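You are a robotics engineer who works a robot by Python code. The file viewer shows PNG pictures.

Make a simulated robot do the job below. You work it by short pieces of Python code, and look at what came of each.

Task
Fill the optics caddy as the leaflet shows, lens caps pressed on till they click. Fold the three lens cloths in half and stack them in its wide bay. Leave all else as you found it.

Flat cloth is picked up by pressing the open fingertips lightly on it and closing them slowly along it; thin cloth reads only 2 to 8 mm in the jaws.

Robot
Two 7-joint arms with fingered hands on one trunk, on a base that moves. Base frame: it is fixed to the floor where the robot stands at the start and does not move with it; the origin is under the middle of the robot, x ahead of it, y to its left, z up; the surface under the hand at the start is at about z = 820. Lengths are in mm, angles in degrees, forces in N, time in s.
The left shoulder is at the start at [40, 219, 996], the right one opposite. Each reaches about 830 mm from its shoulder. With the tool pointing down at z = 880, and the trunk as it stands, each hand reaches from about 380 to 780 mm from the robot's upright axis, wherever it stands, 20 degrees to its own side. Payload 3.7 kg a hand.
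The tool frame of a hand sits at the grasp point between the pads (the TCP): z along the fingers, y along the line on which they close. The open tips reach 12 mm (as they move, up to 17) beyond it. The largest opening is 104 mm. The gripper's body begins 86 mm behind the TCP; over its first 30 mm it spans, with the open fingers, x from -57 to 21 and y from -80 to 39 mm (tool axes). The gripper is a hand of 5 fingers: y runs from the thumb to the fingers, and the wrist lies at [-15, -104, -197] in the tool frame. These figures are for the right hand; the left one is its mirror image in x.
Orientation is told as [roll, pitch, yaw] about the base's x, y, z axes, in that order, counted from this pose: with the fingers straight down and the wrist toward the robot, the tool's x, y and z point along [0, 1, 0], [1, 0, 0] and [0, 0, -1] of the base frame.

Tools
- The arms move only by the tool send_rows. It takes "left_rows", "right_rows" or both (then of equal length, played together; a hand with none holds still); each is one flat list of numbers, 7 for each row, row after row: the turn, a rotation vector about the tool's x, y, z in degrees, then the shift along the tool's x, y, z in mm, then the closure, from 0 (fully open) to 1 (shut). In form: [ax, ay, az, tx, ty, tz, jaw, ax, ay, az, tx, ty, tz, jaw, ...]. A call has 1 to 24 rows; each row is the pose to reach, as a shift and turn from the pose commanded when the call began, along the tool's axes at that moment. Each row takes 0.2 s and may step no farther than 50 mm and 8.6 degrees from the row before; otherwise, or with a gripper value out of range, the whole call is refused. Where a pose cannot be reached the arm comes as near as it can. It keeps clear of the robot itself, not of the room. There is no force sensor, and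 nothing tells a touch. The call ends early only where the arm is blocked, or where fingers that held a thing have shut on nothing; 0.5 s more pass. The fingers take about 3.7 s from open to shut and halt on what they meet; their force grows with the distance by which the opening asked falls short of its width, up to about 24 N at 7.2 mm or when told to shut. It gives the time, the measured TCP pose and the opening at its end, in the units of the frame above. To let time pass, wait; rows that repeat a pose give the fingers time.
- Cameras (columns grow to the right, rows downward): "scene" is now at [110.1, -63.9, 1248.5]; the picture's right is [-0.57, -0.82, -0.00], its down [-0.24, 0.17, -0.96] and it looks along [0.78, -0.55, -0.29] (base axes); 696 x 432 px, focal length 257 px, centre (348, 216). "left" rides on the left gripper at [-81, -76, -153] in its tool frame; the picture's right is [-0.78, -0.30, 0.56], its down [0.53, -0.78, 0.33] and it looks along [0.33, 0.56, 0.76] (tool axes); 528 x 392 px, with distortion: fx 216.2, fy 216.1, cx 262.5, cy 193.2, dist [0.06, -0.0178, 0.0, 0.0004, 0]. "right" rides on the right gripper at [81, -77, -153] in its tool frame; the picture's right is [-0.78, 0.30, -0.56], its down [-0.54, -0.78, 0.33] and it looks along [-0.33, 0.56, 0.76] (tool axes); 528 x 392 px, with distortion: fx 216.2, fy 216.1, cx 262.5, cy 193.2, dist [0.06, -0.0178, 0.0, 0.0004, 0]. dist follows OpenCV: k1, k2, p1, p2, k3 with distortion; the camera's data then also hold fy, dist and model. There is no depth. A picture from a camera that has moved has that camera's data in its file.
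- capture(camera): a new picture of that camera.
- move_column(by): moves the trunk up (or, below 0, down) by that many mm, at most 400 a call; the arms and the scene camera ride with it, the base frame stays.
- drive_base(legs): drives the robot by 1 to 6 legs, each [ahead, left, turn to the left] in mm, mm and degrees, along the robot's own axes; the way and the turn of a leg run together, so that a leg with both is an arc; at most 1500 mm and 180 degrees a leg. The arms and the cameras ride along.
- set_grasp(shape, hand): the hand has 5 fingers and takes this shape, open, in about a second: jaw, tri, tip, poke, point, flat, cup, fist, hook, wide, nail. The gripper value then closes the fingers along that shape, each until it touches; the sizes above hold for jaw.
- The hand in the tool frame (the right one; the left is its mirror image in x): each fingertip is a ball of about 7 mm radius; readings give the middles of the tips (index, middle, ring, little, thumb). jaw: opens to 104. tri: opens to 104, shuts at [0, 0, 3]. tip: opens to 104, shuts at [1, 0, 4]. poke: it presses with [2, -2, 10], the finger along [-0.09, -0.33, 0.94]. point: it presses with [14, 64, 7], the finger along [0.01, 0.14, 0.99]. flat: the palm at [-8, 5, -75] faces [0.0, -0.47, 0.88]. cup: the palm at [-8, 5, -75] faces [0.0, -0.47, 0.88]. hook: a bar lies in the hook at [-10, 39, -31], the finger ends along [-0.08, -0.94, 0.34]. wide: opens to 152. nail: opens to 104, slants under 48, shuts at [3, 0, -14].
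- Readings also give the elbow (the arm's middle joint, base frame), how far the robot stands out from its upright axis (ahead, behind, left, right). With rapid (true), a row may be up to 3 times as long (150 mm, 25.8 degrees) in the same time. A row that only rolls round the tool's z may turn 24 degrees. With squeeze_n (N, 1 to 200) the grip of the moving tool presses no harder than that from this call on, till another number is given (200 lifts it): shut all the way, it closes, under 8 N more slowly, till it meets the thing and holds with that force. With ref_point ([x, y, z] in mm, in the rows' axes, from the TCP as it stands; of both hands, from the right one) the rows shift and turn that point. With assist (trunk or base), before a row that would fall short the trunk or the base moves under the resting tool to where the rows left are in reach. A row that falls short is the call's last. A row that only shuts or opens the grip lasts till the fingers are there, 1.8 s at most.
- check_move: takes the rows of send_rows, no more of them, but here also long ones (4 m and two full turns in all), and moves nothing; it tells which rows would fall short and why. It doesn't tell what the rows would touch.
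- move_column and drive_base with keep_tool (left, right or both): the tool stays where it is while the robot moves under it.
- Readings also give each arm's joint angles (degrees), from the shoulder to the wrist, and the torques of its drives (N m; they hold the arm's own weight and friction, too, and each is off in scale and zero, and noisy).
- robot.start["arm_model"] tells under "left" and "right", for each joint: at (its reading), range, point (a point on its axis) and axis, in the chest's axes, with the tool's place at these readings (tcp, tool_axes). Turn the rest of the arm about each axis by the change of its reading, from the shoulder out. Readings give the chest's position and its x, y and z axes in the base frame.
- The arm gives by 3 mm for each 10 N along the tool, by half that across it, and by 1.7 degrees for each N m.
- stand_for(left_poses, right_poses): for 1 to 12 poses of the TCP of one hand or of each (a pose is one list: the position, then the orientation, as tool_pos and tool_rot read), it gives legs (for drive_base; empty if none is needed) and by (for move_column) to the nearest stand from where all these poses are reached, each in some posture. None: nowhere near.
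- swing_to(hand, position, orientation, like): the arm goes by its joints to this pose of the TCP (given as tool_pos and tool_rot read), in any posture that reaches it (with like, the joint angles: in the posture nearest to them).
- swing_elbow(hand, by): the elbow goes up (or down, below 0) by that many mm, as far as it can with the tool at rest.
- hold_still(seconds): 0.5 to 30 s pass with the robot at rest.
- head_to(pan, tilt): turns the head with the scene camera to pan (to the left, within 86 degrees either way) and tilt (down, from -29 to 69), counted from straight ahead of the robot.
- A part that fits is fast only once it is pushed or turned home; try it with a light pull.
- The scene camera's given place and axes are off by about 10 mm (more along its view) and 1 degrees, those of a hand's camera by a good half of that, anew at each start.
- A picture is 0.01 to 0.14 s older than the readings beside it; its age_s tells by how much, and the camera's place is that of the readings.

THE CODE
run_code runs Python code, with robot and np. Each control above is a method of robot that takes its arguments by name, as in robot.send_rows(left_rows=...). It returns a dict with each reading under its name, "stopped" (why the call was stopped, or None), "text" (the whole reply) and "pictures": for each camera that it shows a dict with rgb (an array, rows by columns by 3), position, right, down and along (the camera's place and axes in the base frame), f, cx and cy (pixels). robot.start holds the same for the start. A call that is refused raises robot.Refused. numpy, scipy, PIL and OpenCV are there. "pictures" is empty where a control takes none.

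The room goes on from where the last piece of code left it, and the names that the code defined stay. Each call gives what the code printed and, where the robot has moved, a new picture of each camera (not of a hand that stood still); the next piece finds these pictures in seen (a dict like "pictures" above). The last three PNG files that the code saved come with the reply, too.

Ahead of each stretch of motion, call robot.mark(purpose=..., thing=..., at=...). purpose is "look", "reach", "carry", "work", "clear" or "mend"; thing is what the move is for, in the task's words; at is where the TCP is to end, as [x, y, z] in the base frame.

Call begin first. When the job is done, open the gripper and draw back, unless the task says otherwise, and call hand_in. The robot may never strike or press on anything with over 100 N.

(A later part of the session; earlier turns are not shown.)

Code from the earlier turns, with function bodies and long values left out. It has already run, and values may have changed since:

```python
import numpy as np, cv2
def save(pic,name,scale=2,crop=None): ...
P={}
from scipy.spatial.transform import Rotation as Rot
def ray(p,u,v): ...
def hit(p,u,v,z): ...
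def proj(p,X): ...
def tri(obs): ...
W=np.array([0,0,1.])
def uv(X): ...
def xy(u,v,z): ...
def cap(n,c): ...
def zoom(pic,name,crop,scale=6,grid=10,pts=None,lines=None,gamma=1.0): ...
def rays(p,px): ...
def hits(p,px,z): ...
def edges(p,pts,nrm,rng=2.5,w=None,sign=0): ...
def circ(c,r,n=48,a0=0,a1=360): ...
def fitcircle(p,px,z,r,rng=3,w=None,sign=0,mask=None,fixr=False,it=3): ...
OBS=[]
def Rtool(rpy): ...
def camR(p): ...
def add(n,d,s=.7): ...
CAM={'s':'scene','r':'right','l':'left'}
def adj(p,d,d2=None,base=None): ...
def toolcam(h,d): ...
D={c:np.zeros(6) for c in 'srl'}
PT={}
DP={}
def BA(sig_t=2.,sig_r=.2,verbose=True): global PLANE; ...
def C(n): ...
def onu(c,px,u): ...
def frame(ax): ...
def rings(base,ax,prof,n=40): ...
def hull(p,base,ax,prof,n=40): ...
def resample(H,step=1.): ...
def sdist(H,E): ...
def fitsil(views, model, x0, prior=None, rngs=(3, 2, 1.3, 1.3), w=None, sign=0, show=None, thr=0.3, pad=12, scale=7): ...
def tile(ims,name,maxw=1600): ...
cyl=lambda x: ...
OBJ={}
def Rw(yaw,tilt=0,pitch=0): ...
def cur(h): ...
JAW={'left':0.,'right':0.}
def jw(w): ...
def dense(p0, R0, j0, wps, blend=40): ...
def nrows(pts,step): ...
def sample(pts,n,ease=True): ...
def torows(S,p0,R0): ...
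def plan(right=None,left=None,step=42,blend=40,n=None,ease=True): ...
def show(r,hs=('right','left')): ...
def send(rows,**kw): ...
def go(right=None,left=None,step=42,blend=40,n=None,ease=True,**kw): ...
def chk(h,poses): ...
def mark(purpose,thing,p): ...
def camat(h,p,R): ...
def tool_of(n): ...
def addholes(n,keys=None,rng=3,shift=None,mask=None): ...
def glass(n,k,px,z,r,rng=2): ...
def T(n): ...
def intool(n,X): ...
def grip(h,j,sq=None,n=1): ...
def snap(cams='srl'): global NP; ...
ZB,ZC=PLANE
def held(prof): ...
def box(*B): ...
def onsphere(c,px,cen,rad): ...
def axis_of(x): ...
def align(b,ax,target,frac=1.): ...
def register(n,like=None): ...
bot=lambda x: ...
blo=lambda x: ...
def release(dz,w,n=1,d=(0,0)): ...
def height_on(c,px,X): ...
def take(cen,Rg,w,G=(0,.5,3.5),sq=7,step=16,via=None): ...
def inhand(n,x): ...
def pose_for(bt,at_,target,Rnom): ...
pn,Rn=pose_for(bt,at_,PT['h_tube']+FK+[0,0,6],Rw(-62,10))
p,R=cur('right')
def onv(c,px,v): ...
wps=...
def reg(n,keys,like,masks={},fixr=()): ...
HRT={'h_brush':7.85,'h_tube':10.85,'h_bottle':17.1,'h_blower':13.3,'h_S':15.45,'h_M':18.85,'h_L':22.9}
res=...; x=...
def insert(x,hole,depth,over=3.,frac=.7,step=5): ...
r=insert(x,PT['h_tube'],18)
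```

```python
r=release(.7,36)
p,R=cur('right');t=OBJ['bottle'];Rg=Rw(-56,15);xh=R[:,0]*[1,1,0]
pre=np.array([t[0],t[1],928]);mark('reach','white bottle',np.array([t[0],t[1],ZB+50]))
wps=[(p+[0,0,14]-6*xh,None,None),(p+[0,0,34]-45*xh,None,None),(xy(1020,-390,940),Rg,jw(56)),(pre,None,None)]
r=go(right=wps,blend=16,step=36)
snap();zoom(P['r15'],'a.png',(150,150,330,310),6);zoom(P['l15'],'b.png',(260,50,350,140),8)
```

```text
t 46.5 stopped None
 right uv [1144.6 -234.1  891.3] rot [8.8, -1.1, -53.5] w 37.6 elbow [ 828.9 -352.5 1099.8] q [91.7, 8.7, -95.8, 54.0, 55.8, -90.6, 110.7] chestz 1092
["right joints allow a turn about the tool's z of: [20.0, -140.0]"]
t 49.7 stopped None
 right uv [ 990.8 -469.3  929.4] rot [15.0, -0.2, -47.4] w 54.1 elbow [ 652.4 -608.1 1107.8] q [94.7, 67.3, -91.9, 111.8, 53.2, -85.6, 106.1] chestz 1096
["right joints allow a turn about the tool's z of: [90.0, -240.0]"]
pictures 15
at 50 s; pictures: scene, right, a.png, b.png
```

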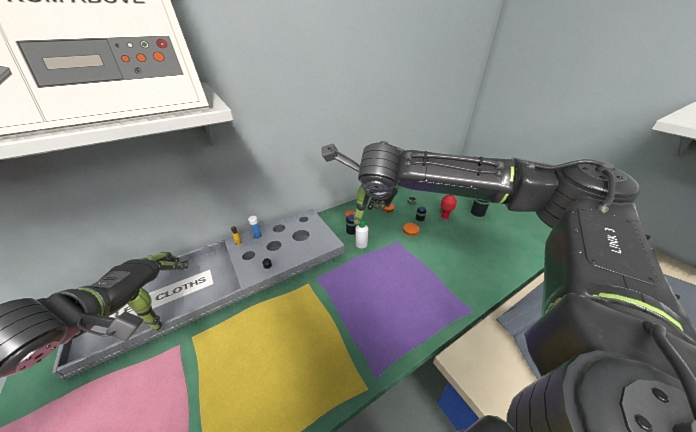

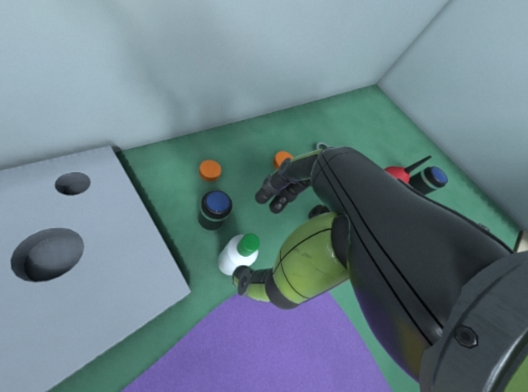

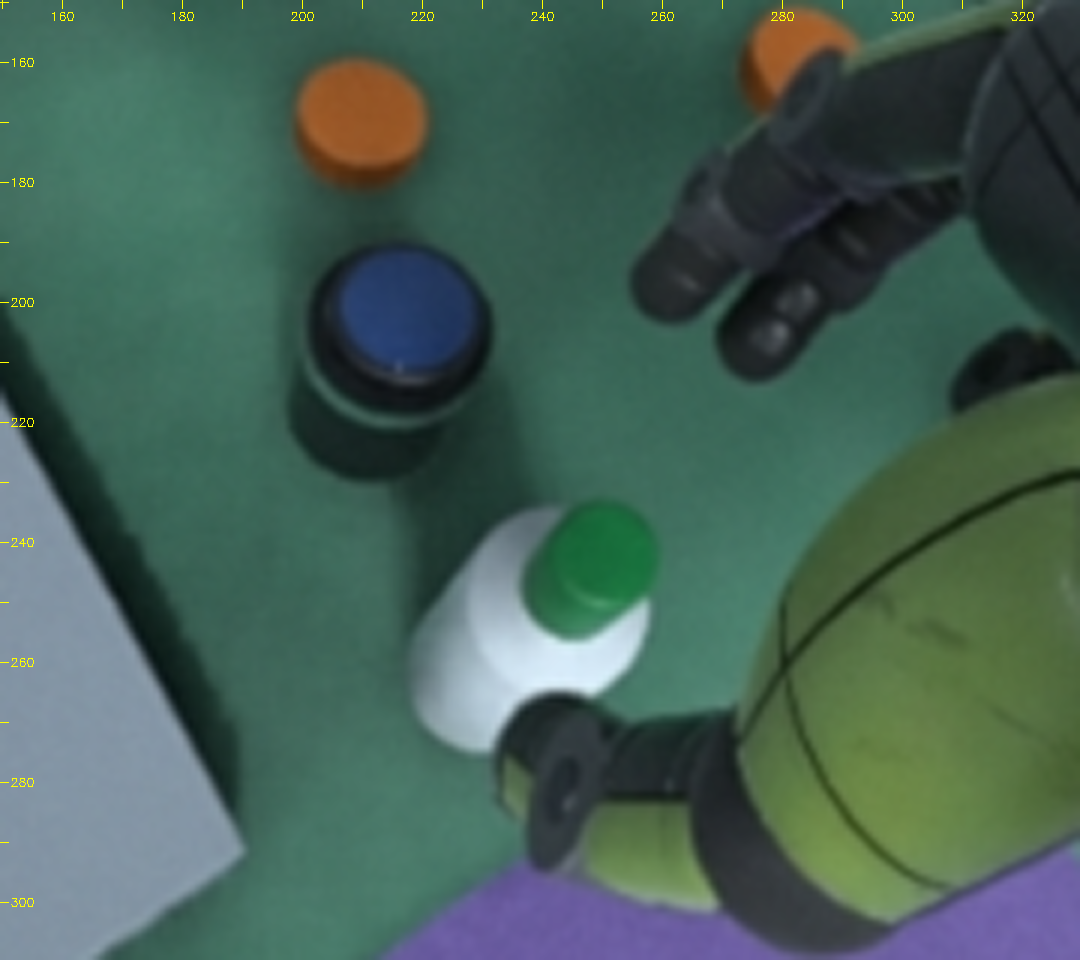

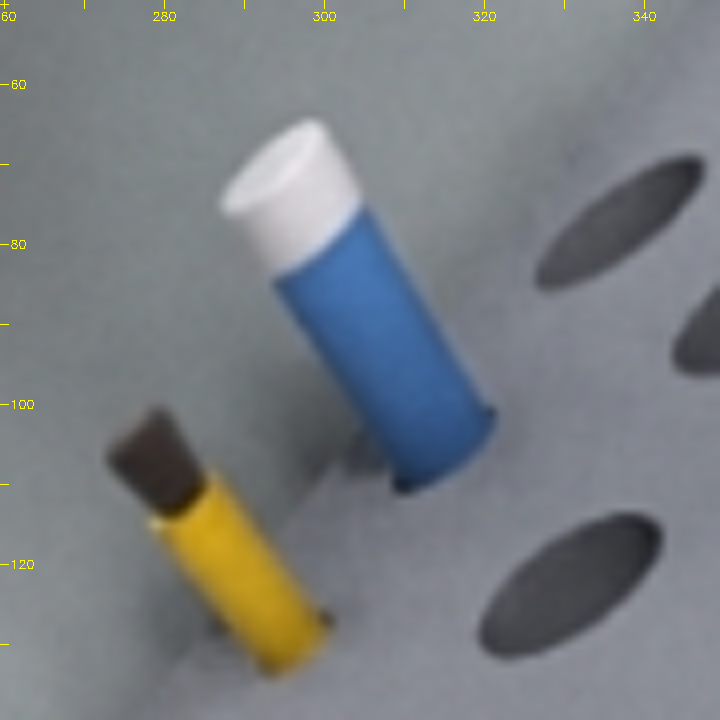

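```python
t=OBJ['bottle']
x,res,_=fitsil([(T('r15'),box((210,236,236,270),(210,236,230,280),(250,253,262,264)))],lambda x:([x[0],x[1],ZB+.5],W,[(x[2],0),(x[2],x[3])]),t,prior=[20,20,1,2],show='a.png');print(uv([x[0],x[1],0]),x[2:],res,uv(hit(T('r15'),251.1,241.5,905.5)));bo=x
assert np.hypot(*(x[:2]-t[:2]))<4
r=take([bo[0],bo[1],ZB+.5+46],Rg,46,G=(0,0,3.5),sq=7)
snap('rs');tile([zoom(P['r16'],None,(200,190,310,290),7),zoom(P['s16'],None,(330,190,400,260),8)],'b.png')
```

```text
[ 991.6 -468.8    0. ] [16.4 57.6] 0.061639855907678176 [ 991.6 -469.4  905.5]
t 52.9 stopped None
 right uv [ 990.5 -470.1  869.5] rot [15.0, -0.2, -47.3] w 25.7 elbow [ 653.5 -607.4 1093. ] q [89.8, 67.1, -97.3, 111.4, 47.1, -79.1, 111.6] chestz 1096
["right joints allow a turn about the tool's z of: [90.0, -60.0]"]
aim [ 990.8 -469.3  869.6] [[9.3, 17.9, 3.1], [-9.5, 19.2, 4.6], [-25.5, -6.5, -60.0], [-36.1, -6.9, -66.0], [0.5, -23.2, 3.2]]
pictures 16
at 53 s; pictures: scene, right, a.png, b.png
```

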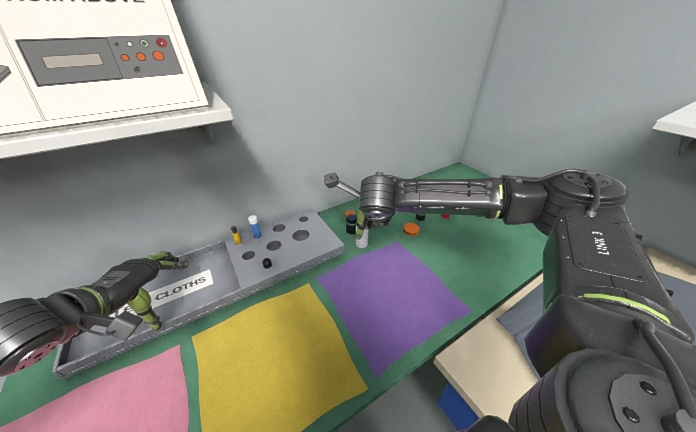

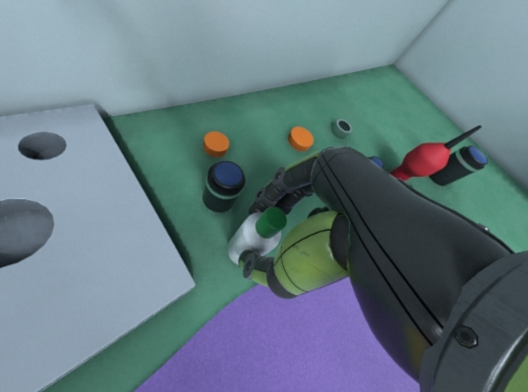

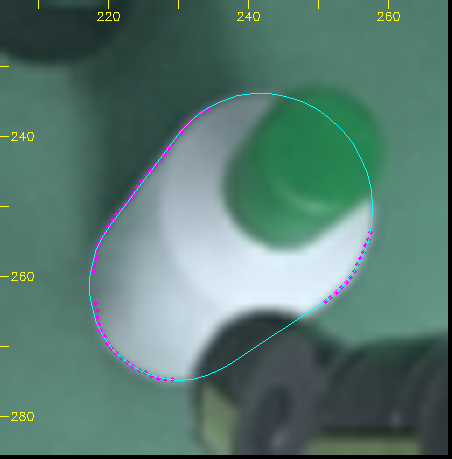

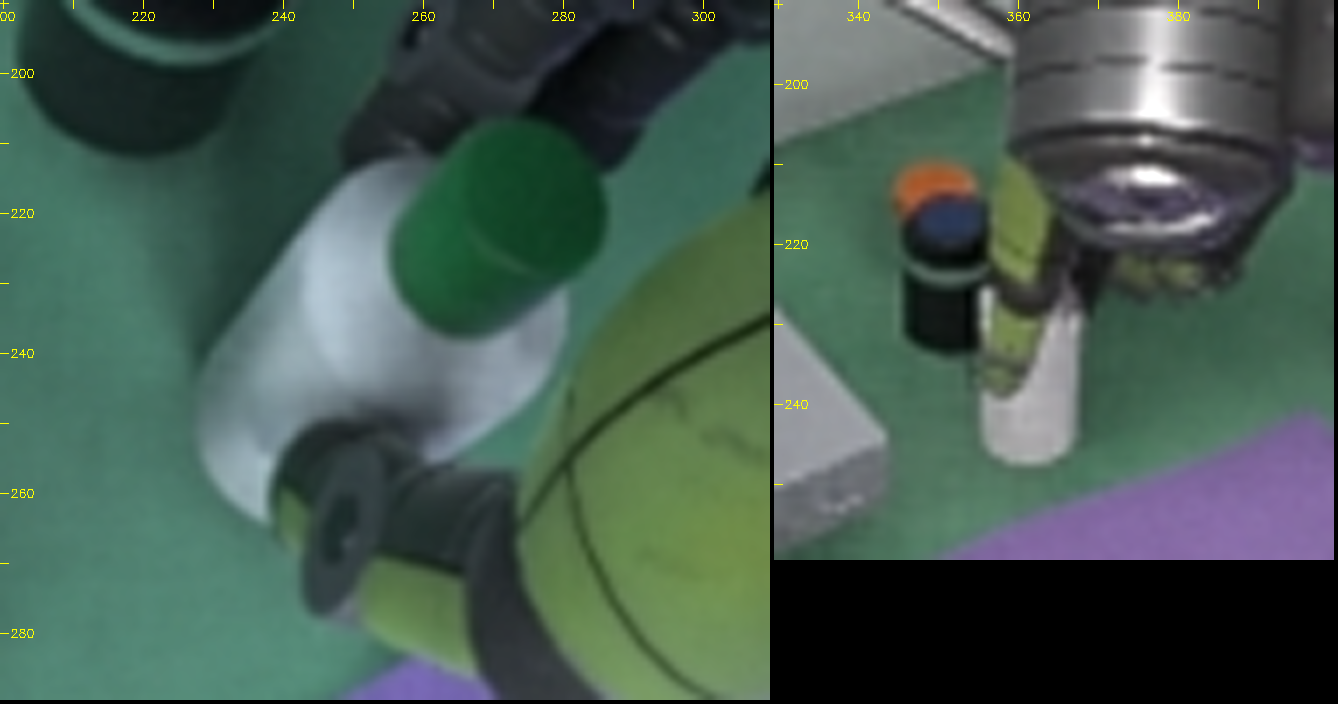

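```python
x,res,_=fitsil([(T('r16'),box((220,215,246,250),(220,250,236,266),(266,236,283,255)))],held(lambda x:[(16.2,0),(16.2,x[5])]),[bo[0],bo[1],ZB+.5,0,0,58],prior=[20,20,.1,5,5,1],show='a.png');print(uv(x[:3]),x[3:],res)
tp=onsphere(T('r16'),(275,217.5),x[:3],85.3);print(np.degrees(uv((tp-x[:3])/85.3)[:2]))
bt,at_=inhand('r16',x);print(bt,at_*57.3)
pn,Rn=pose_for(bt,at_,PT['h_bottle']+[0,-.7,5],Rw(-56,15));print(uv(pn),uv(pn+Rn@[86,-85,-164]),uv(pn+Rn@[9,42,-35]))
p,R=cur('right')
assert abs(x[3])<4 and abs(x[4])<4
wps=[(p+[0,0,48],None,None),(xy(1040,-390,918),Rn,None),(pn+xy(-16,-14,6),Rn,None),(pn,Rn,None)]
mark('carry','white bottle',pn-[0,0,24])
r=go(right=wps,blend=24,step=30);print(r['right_fingertips'])
snap();tile([zoom(P['r17'],None,(200,190,340,320),6),zoom(P['l17'],None,(280,20,380,110),8),zoom(P['s17'],None,(240,190,320,260),8)],'b.png')
```

```text
[ 991.5 -469.3  820.2] [-0.1  1.1 59.1] 0.08680841632382658
[ 0.4 -0.2]
[-12.   -0.9  48.1] [ 15.3  -0.8 -55.2]
[1144.5 -296.4  904.9] [1130.9 -206.3 1087.1] [1167.8 -332.   940.4]
t 56.4 stopped None
 right uv [1146.2 -297.8  904.6] rot [15.6, 0.8, -47.8] w 25.4 elbow [ 807.8 -441.1 1105. ] q [91.9, 25.2, -93.8, 70.0, 53.8, -82.4, 109.5] chestz 1095
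["right joints allow a turn about the tool's z of: [50.0, -80.0]"]
[[9.3, 17.9, 3.1], [-9.5, 19.2, 4.6], [-24.6, -4.8, -65.0], [-36.6, -5.5, -71.7], [0.5, -23.2, 3.2]]
pictures 17
at 56 s; pictures: scene, right, a.png, b.png
```

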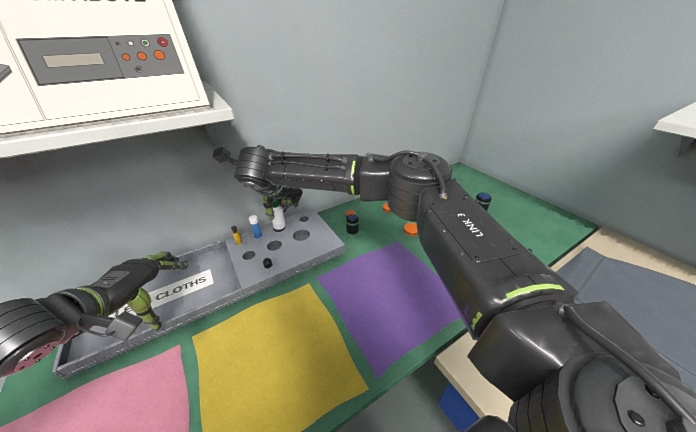

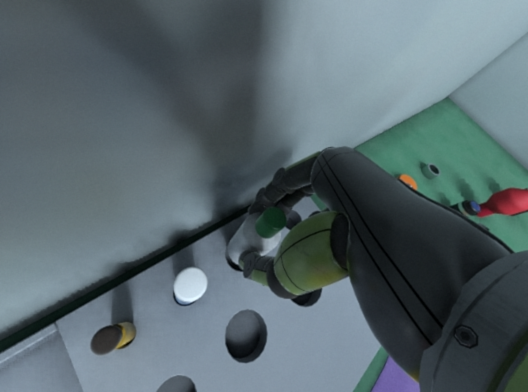

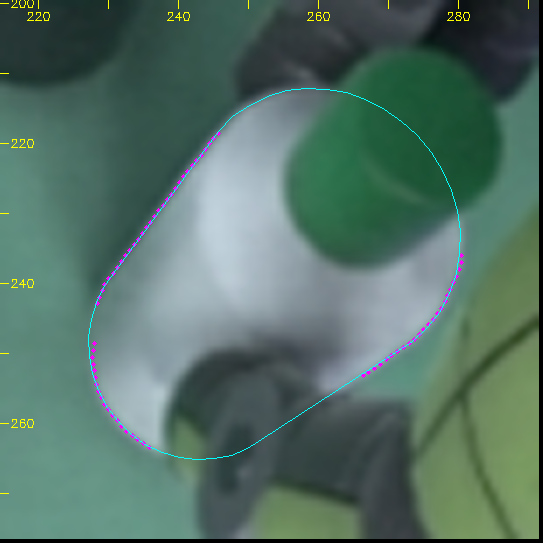

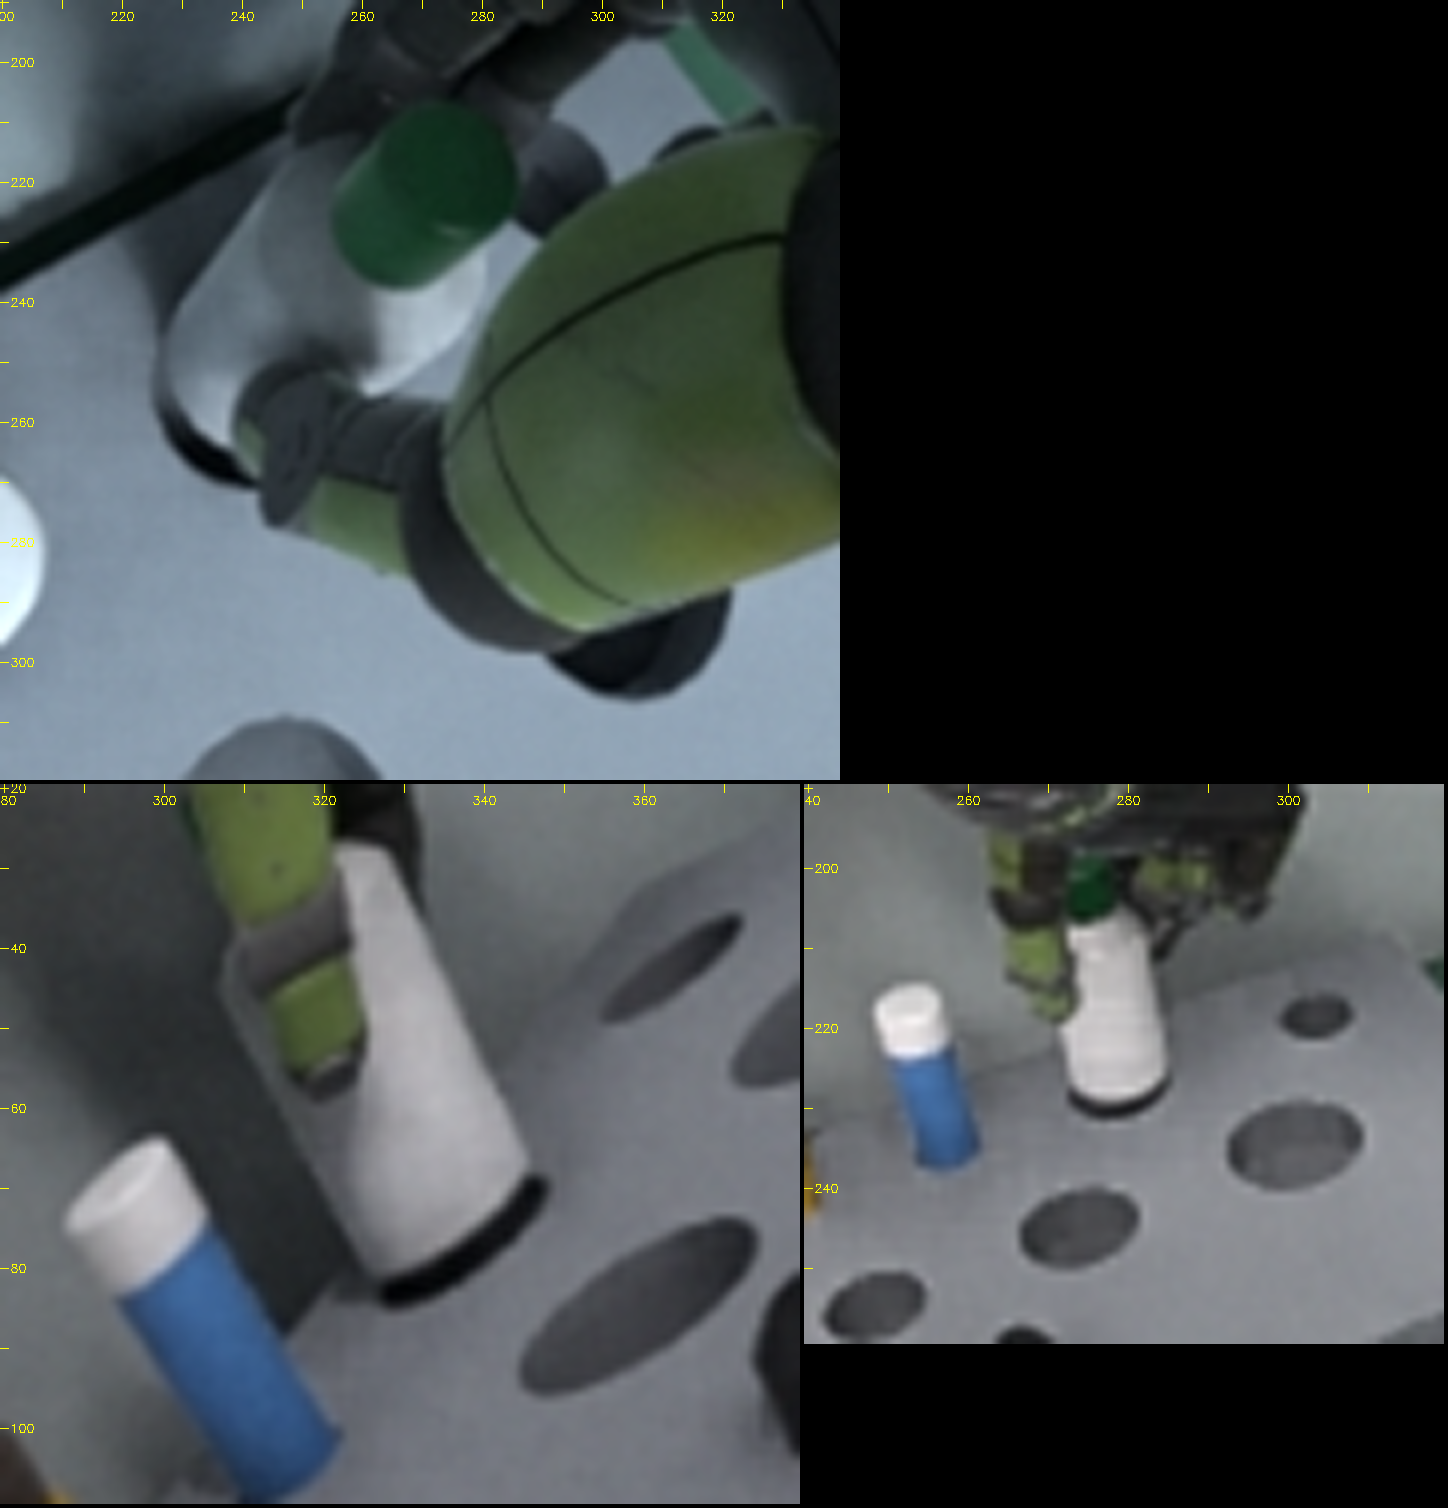

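```python
reg('l17',['h_blower','h_S','h_M','h_L'],'l13');reg('s17',['h_blower','h_S','h_M','h_L'],'s13')
reg('r17',['h_M','h_L','h_bottle'],'r13',{'h_L':lambda q:(q[:,1]>300)|((q[:,0]>315)&(q[:,1]>291)),'h_bottle':lambda q:(q[:,1]>253)&(q[:,0]<240)})
def true_tool(n):
    c=C(n);h=CAM[n[0]];tc=toolcam(h,D[n[0]]);R=camR(c)@camR(tc).T;return c['position']-R@tc['position'],R
p,R=true_tool('r17');print('by in-hand',uv(p+R@bt-PT['h_bottle']),np.degrees(uv(R@at_)[:2]))
x,res,_=fitsil([(C('r17'),box((220,254,236,266),(266,236,283,255))),(C('l17'),box((312,62,350,90),(330,40,350,70))),(C('s17'),box((270,221,290,235),(283,213,290,235)))],held(lambda x:[(x[5],0),(x[5],58)]),[*(p+R@bt),0,0,16.1],prior=[20,20,20,20,20,2],w=[1,1,1],sign=-1,show='a.png',scale=8,rngs=(2,1.3,1.3))
print('off',uv(x[:3]-PT['h_bottle']),x[3:],res)
```

```text
reg l17 [0.08, 0.02, 0.03, -0.3, 0.93, -0.45] rms 0.03
['h_blower d26.4 res0.22 n48', 'h_S d30.8 res0.12 n48', 'h_M d37.7 res0.19 n48', 'h_L d45.6 res0.17 n48']
reg l17 [0.08, 0.02, 0.03, -0.3, 0.93, -0.45] rms 0.03
reg s17 [0.01, 0.0, -0.03, 0.31, -0.19, -0.07] rms 0.04
['h_blower d26.1 res0.23 n48', 'h_S d30.3 res0.15 n48', 'h_M d37.5 res0.28 n48', 'h_L d45.6 res0.29 n48']
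reg s17 [0.01, 0.0, -0.03, 0.31, -0.19, -0.07] rms 0.04
reg r17 [-0.16, -0.07, 0.01, -0.02, 0.72, 0.4] rms 0.08
['h_M d38.1 res0.09 n48', 'h_L d45.8 res0.07 n15', 'h_bottle d34.2 res0.06 n11']
reg r17 [-0.16, -0.07, 0.01, -0.02, 0.72, 0.41] rms 0.08
by in-hand [ 2.6 -2.1  5.6] [-0.1  0.1]
off [ 2.5 -2.1  5.5] [ 0.3 -0.5 16.4] 0.08043557285913654
at 56 s; pictures: a.png
```

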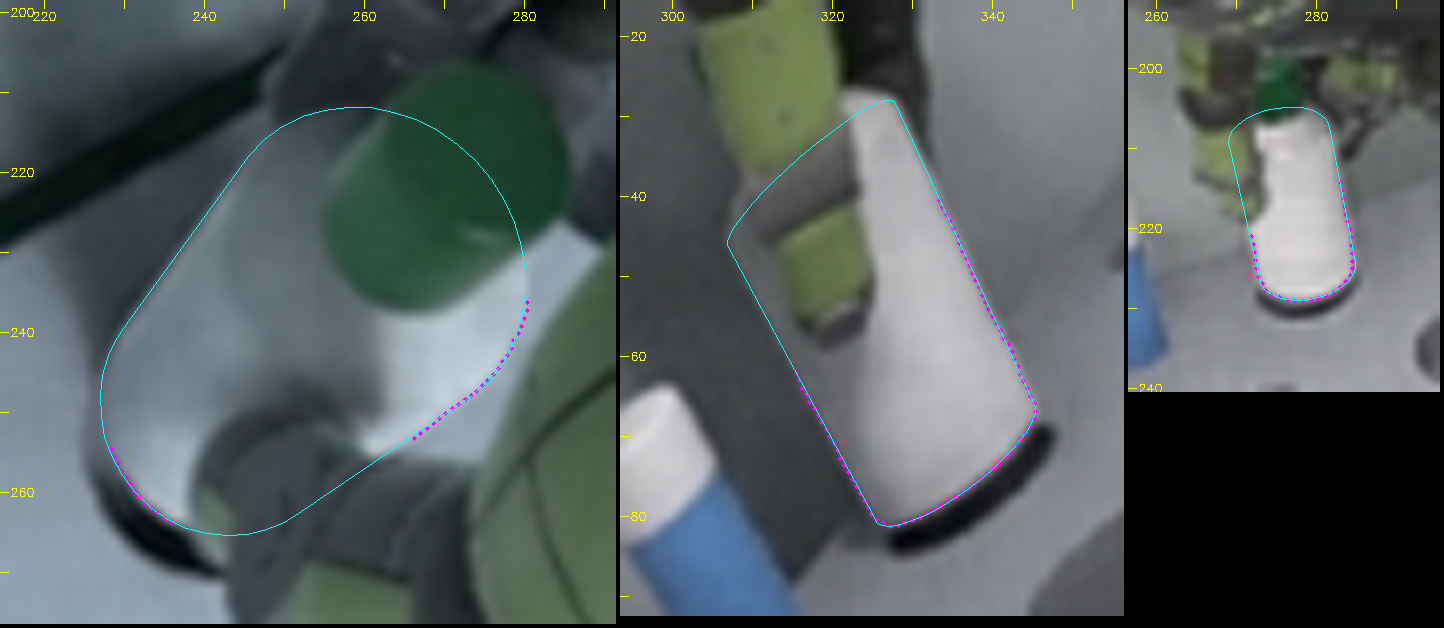

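```python
x[3:5]=[.1,-.2]
r=insert(x,PT['h_bottle'],18,over=3.5);print(r['right_fingertips'])
snap('rl');tile([zoom(P['r18'],None,(200,190,340,320),6),zoom(P['l18'],None,(280,20,380,110),8)],'a.png')
```

```text
aim [1143.6 -295.6  881.1]
t 58.1 stopped None
 right uv [1142.8 -294.4  881.1] rot [15.6, 0.8, -47.8] w 25.7 elbow [ 807.7 -441.4 1092.1] q [89.5, 25.2, -94.2, 70.8, 51.9, -81.3, 111.6] chestz 1095
["right joints allow a turn about the tool's z of: [50.0, -70.0]"]
[[9.3, 17.9, 3.1], [-9.5, 19.2, 4.6], [-24.6, -4.8, -65.0], [-36.6, -5.5, -71.7], [0.5, -23.2, 3.2]]
pictures 18
at 58 s; pictures: scene, right, a.png
```

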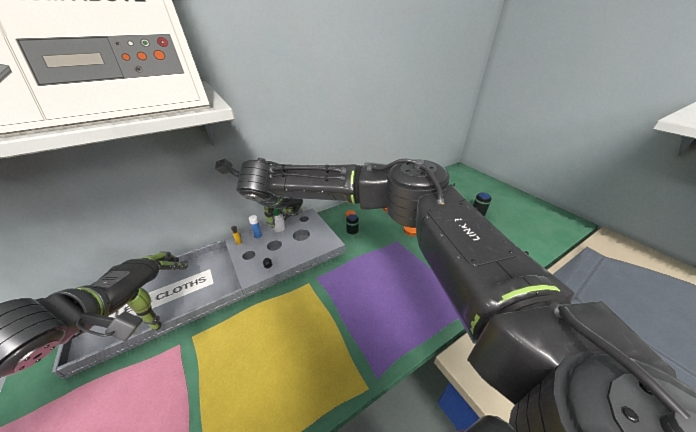

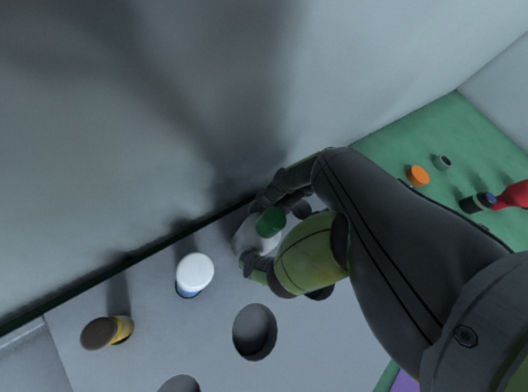

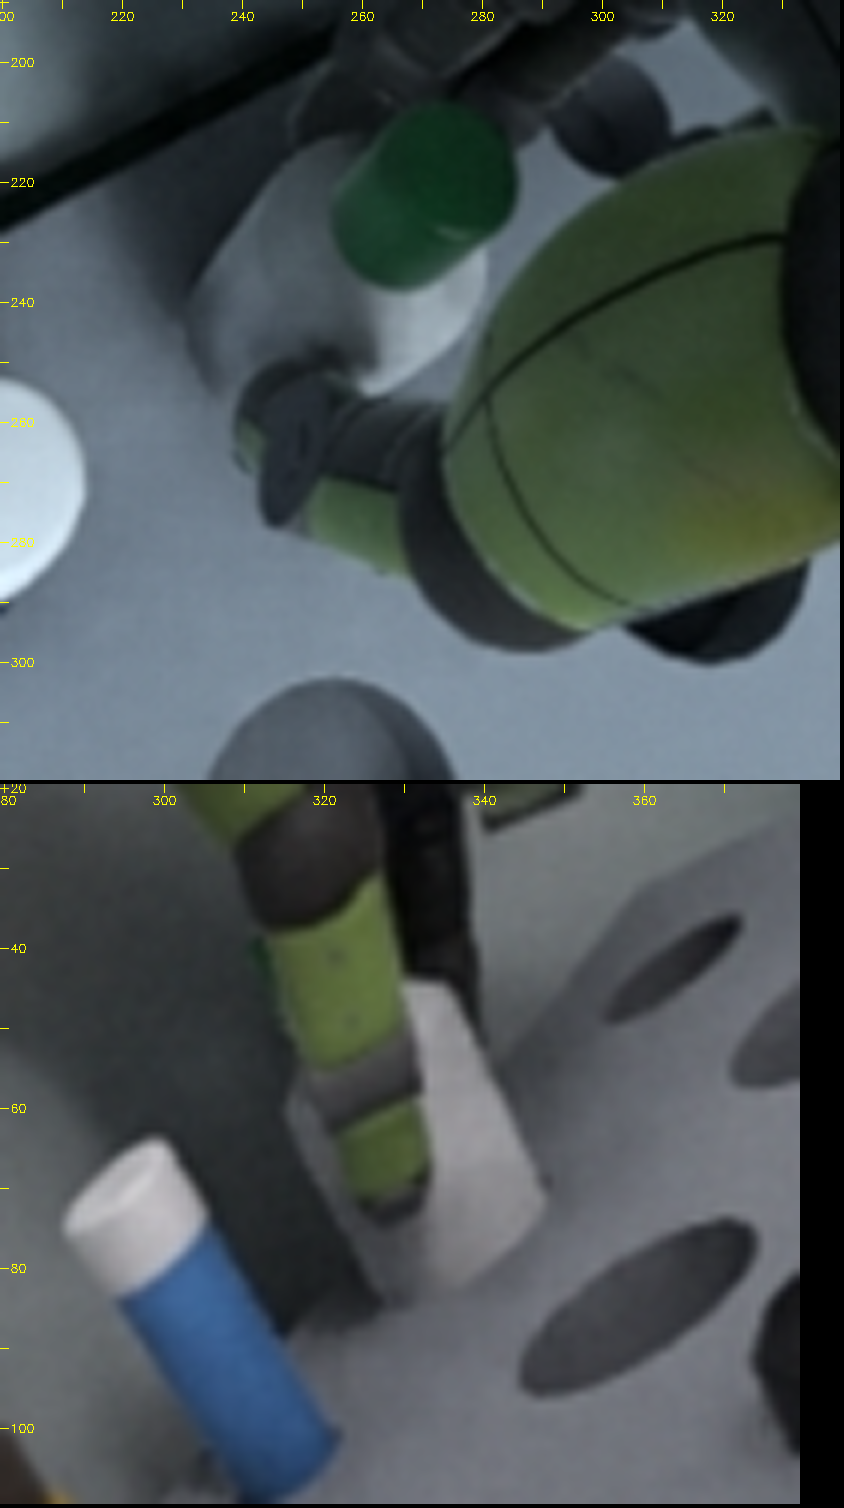

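```python
CMD={h:cur(h) for h in ('right','left')}
_send=send
def send(rows,**kw):
    r=_send(rows,**kw)
    for h,v in rows.items():
        p,R=CMD[h];pc=p+R@v[-1,3:6];Rc=R@Rot.from_rotvec(np.radians(v[-1,:3])).as_matrix();pm,Rm=cur(h)
        e=pm-pc;er=Rot.from_matrix(Rm@Rc.T).as_rotvec()
        print('  %s meas-cmd'%h,uv(e),np.round(np.degrees(er),2).tolist())
        g=GAIN[0] if r['stopped'] is None else 1.
        CMD[h]=(pc+g*e,Rot.from_rotvec(g*er).as_matrix()@Rc)
    return r
GAIN=[.3]
def plan(right=None,left=None,step=42,blend=40,n=None,ease=True):
    Dn={}
    for h,w in (('right',right),('left',left)):
        if w is not None: p0,R0=CMD[h];Dn[h]=(dense(p0,R0,JAW[h],w,blend),p0,R0)
    n=n or max(nrows(d[0],step) for d in Dn.values())
    return {h:torows(sample(d[0],n,ease),d[1],d[2]) for h,d in Dn.items()}
def rowto(h,p,R,j):
    p0,R0=CMD[h];return np.r_[np.degrees(Rot.from_matrix(R0.T@R).as_rotvec()),R0.T@(p-p0),j]
def insert(x,hole,depth,over=3.,frac=.7,step=5):
    pn,Rn=align(x[:3],axis_of(x),hole+[0,0,over],frac)
    p0,R0=cur('right');j=JAW['right'];tot=over+depth
    zs=[2.5]+list(np.linspace(2.5,tot,int(np.ceil((tot-2.5)/step))+1)[1:])
    rows=[rowto('right',pn+(p0-pn)*[0,0,.4],Rn,j),rowto('right',pn,Rn,j)]+[rowto('right',pn-[0,0,z],Rn,j) for z in zs]
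    print('aim',uv(pn-[0,0,tot]));return send({'right':np.array(rows)})
r=release(.7,47,d=(.5,-.6))
p,R=cur('right');t=OBJ['blower'];Rg=Rw(-55,20);xh=R[:,0]*[1,1,0]
pre=np.array([t[0],t[1],928]);mark('reach','red blower',np.array([t[0],t[1],ZB+55]))
wps=[(p+[0,0,8]-8*xh,None,None),(p+[0,0,24]-58*xh,None,None),(xy(1000,-450,950),Rg,jw(64)),(xy(935,-690,968),None,None),(pre+[0,0,38],None,None),(pre,None,None)]
r=go(right=wps,blend=18,step=38)
snap();zoom(P['r19'],'a.png',(150,150,330,310),6);zoom(P['l19'],'b.png',(260,20,380,140),7)
```

```text
t 59.8 stopped None
 right uv [1143.4 -295.6  880.1] rot [15.6, 0.8, -47.8] w 46.9 elbow [ 807.7 -441.4 1092.1] q [89.4, 25.3, -94.2, 70.6, 51.9, -81.1, 111.4] chestz 1095
["right joints allow a turn about the tool's z of: [50.0, -70.0]"]
  right meas-cmd [ 0.  -0.7 -0.3] [0.0, 0.0, 0.0]
t 63.9 stopped None
 right uv [ 950.9 -760.   928.6] rot [19.9, 0.2, -46.3] w 64.0 elbow [ 541.5 -639.2 1097.1] q [88.6, 88.2, -85.7, 76.2, 74.5, -54.0, 53.8] chestz 1096
["right joints allow a turn about the tool's z of: [90.0, -80.0]"]
  right meas-cmd [ 0.1 -1.3  0.6] [0.08, 0.21, 0.2]
pictures 19
at 64 s; pictures: scene, right, a.png, b.png
```

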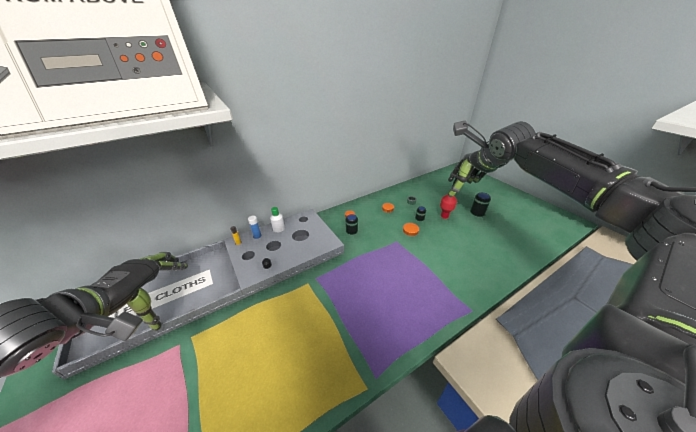

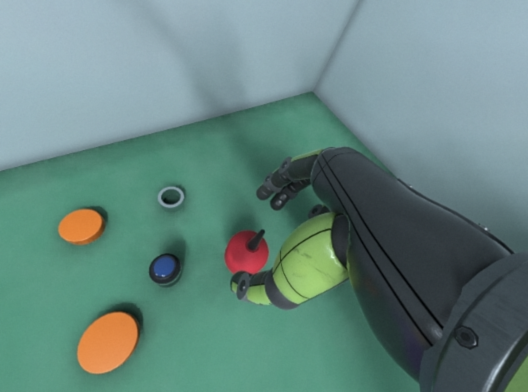

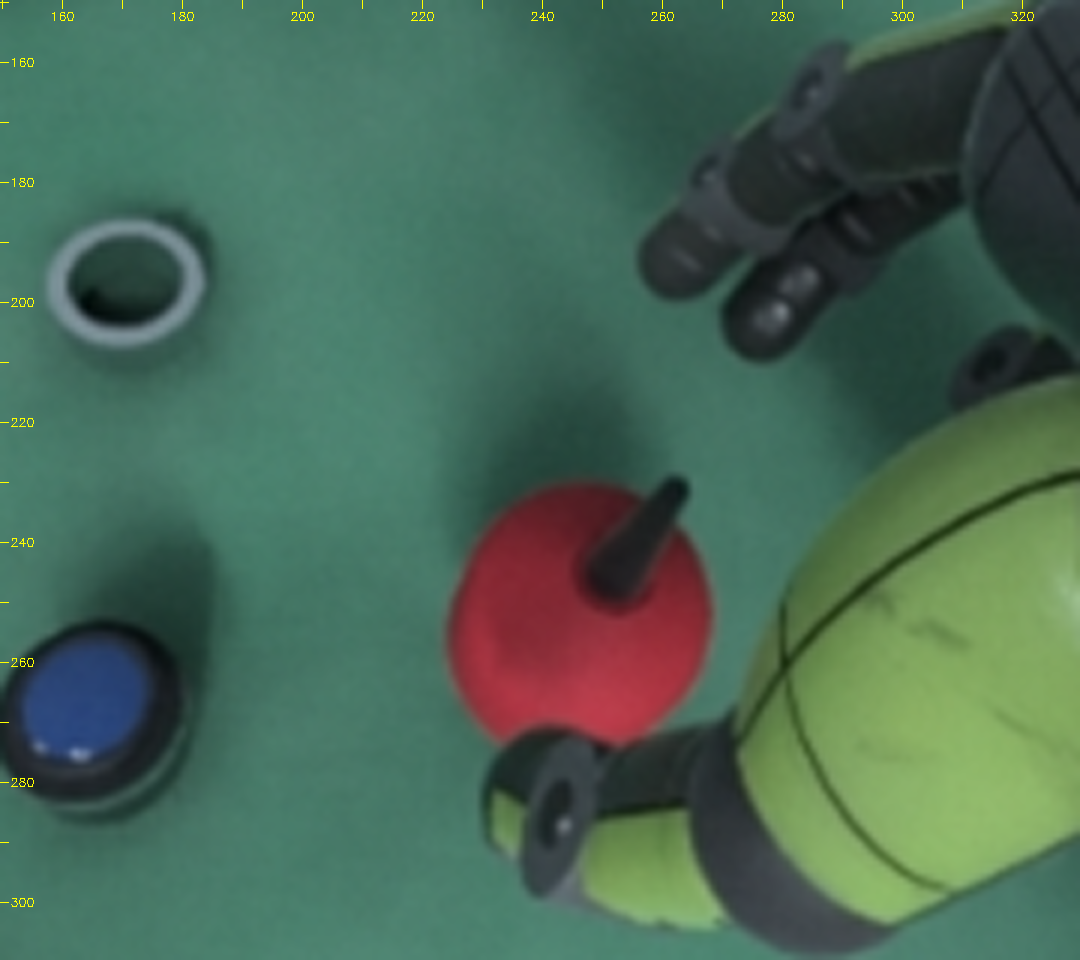

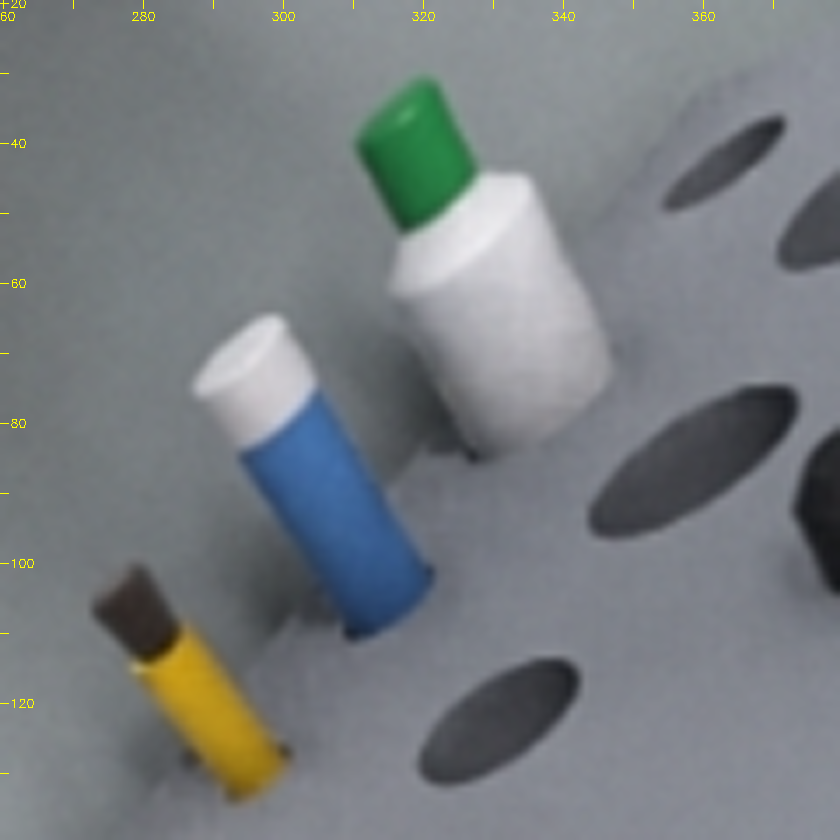

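```python
t=OBJ['blower'];BLO=[(12,23.4),(21.7,40.1),(21.7,62.4),(6,83)]
mk=lambda c,q,x:(q[:,1]<268)&~((q[:,0]>253)&(q[:,1]<240))
x,res,_=fitsil([(T('r19'),mk)],lambda x:([x[0],x[1],ZB+x[2]],W,BLO),[t[0],t[1],.7],prior=[20,20,1],show='a.png',w=[1,-1,0],sign=-1);print(uv([x[0],x[1],0]),x[2:],res,uv(hit(T('r19'),262.2,231.3,940)));bl=x
assert np.hypot(*(x[:2]-t[:2]))<4
r=take([bl[0],bl[1],ZB+.7+51],Rg,58,G=(0,0,3.5),sq=7)
snap('rs');tile([zoom(P['r20'],None,(200,170,320,290),7),zoom(P['s20'],None,(420,160,490,230),8)],'b.png')
```

```text
[ 950.9 -759.9    0. ] [-1.8] 0.0781720097582539 [ 950.4 -758.6  940. ]
t 67.8 stopped None
 right uv [ 950.  -761.   876.1] rot [19.9, 0.2, -46.3] w 34.6 elbow [ 542.4 -639.2 1093.1] q [82.2, 87.9, -89.1, 75.8, 74.5, -44.7, 57.0] chestz 1096
["right joints allow a turn about the tool's z of: [90.0, -20.0]"]
  right meas-cmd [ 0.1 -0.4  1.4] [0.08, 0.21, 0.2]
aim [ 949.9 -760.6  874.7] [[9.7, 24.0, 3.5], [-7.9, 24.0, 4.2], [-25.7, -6.4, -64.5], [-36.4, -6.5, -70.2], [0.2, -28.4, 2.7]]
pictures 20
at 68 s; pictures: scene, right, a.png, b.png
```

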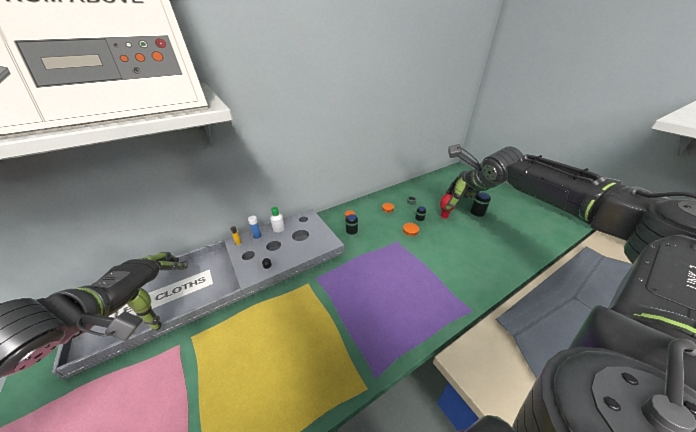

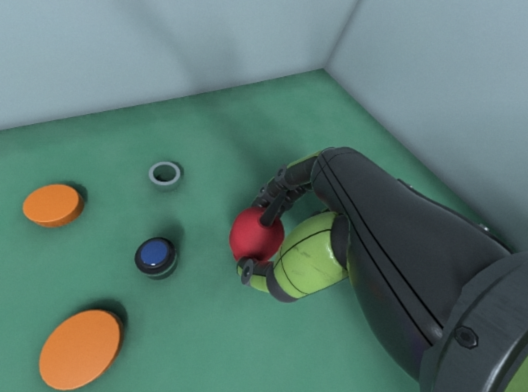

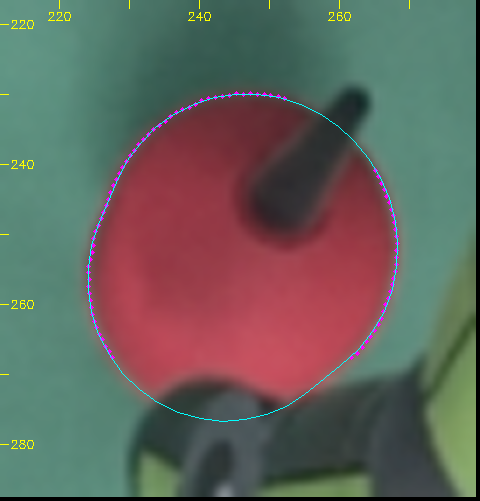

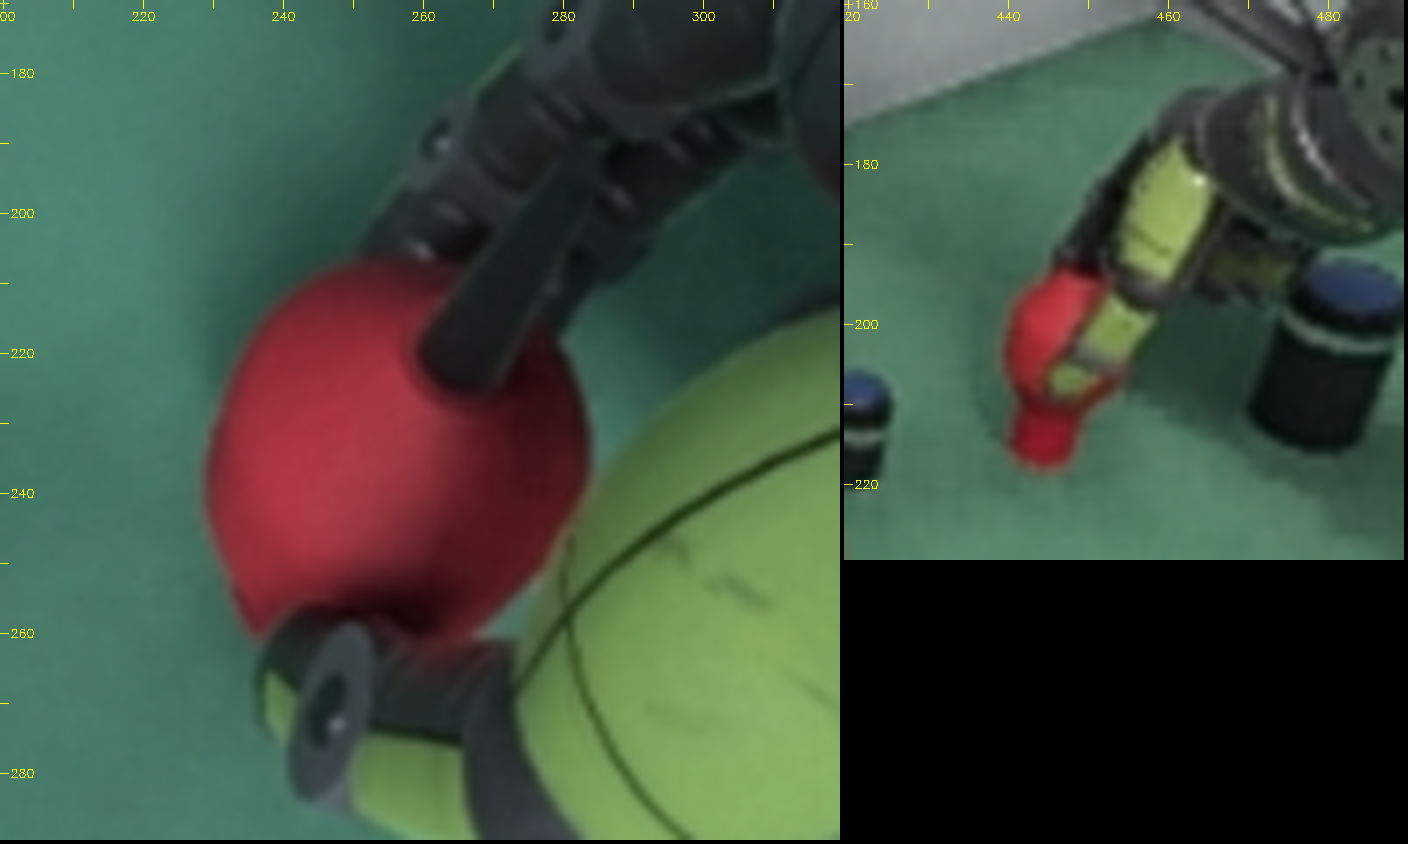

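```python
x,res,_=fitsil([(T('r20'),box((220,209,248,256),(268,224,290,258))),(adj(P['s20'],D['s'],DP['s4']),box((436,195,445,206)))],held(lambda x:BLO),[bl[0],bl[1],ZB+.7,0,0],prior=[3,3,.1,2,2],show='a.png',w=[1,-1,0],sign=-1);print(uv(x[:3]),x[3:],res)
bt,at_=inhand('r20',x);print(bt,at_*57.3)
assert abs(x[3])<4 and abs(x[4])<4
pn,Rn=pose_for(bt,at_,PT['h_blower']+[0,-.7,6],Rw(-62,20));print(uv(pn),uv(pn+Rn@[86,-85,-164]),uv(pn+Rn@[9,48,-35]))
p,R=cur('right')
wps=[(p+[0,0,62],None,None),(xy(1040,-520,945),Rn,None),(xy(1110,-410,935),Rn,None),(pn+xy(-5,-6,8),Rn,None),(pn,Rn,None)]
mark('carry','red blower',pn-[0,0,24])
r=go(right=wps,blend=30,step=36);print(r['right_fingertips'])
snap();tile([zoom(P['r21'],None,(200,170,340,320),6),zoom(P['l21'],None,(300,0,400,90),8),zoom(P['s21'],None,(260,170,340,250),8)],'b.png')
```

```text
[ 950.9 -759.9  820.4] [1.4 0.7] 0.12760779632783215
[-18.1  -0.9  52.9] [ 20.9   0.1 -53.4]
[1142.3 -371.4  912.2] [1120.2 -286.7 1096.2] [1160.9 -415.8  948.1]
t 71.8 stopped None
 right uv [1143.5 -371.1  912.1] rot [21.1, -0.3, -53.3] w 34.6 elbow [ 780.6 -493.7 1087.9] q [87.8, 35.9, -87.3, 76.8, 46.6, -82.0, 112.2] chestz 1097
["right joints allow a turn about the tool's z of: [60.0, -70.0]"]
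  right meas-cmd [ 1.2  0.3 -0.1] [-0.37, 0.09, 0.2]
[[9.7, 24.0, 3.5], [-7.9, 24.0, 4.2], [-25.4, -5.3, -64.9], [-36.4, -4.3, -69.4], [0.2, -28.4, 2.7]]
pictures 21
at 72 s; pictures: scene, right, a.png, b.png
```

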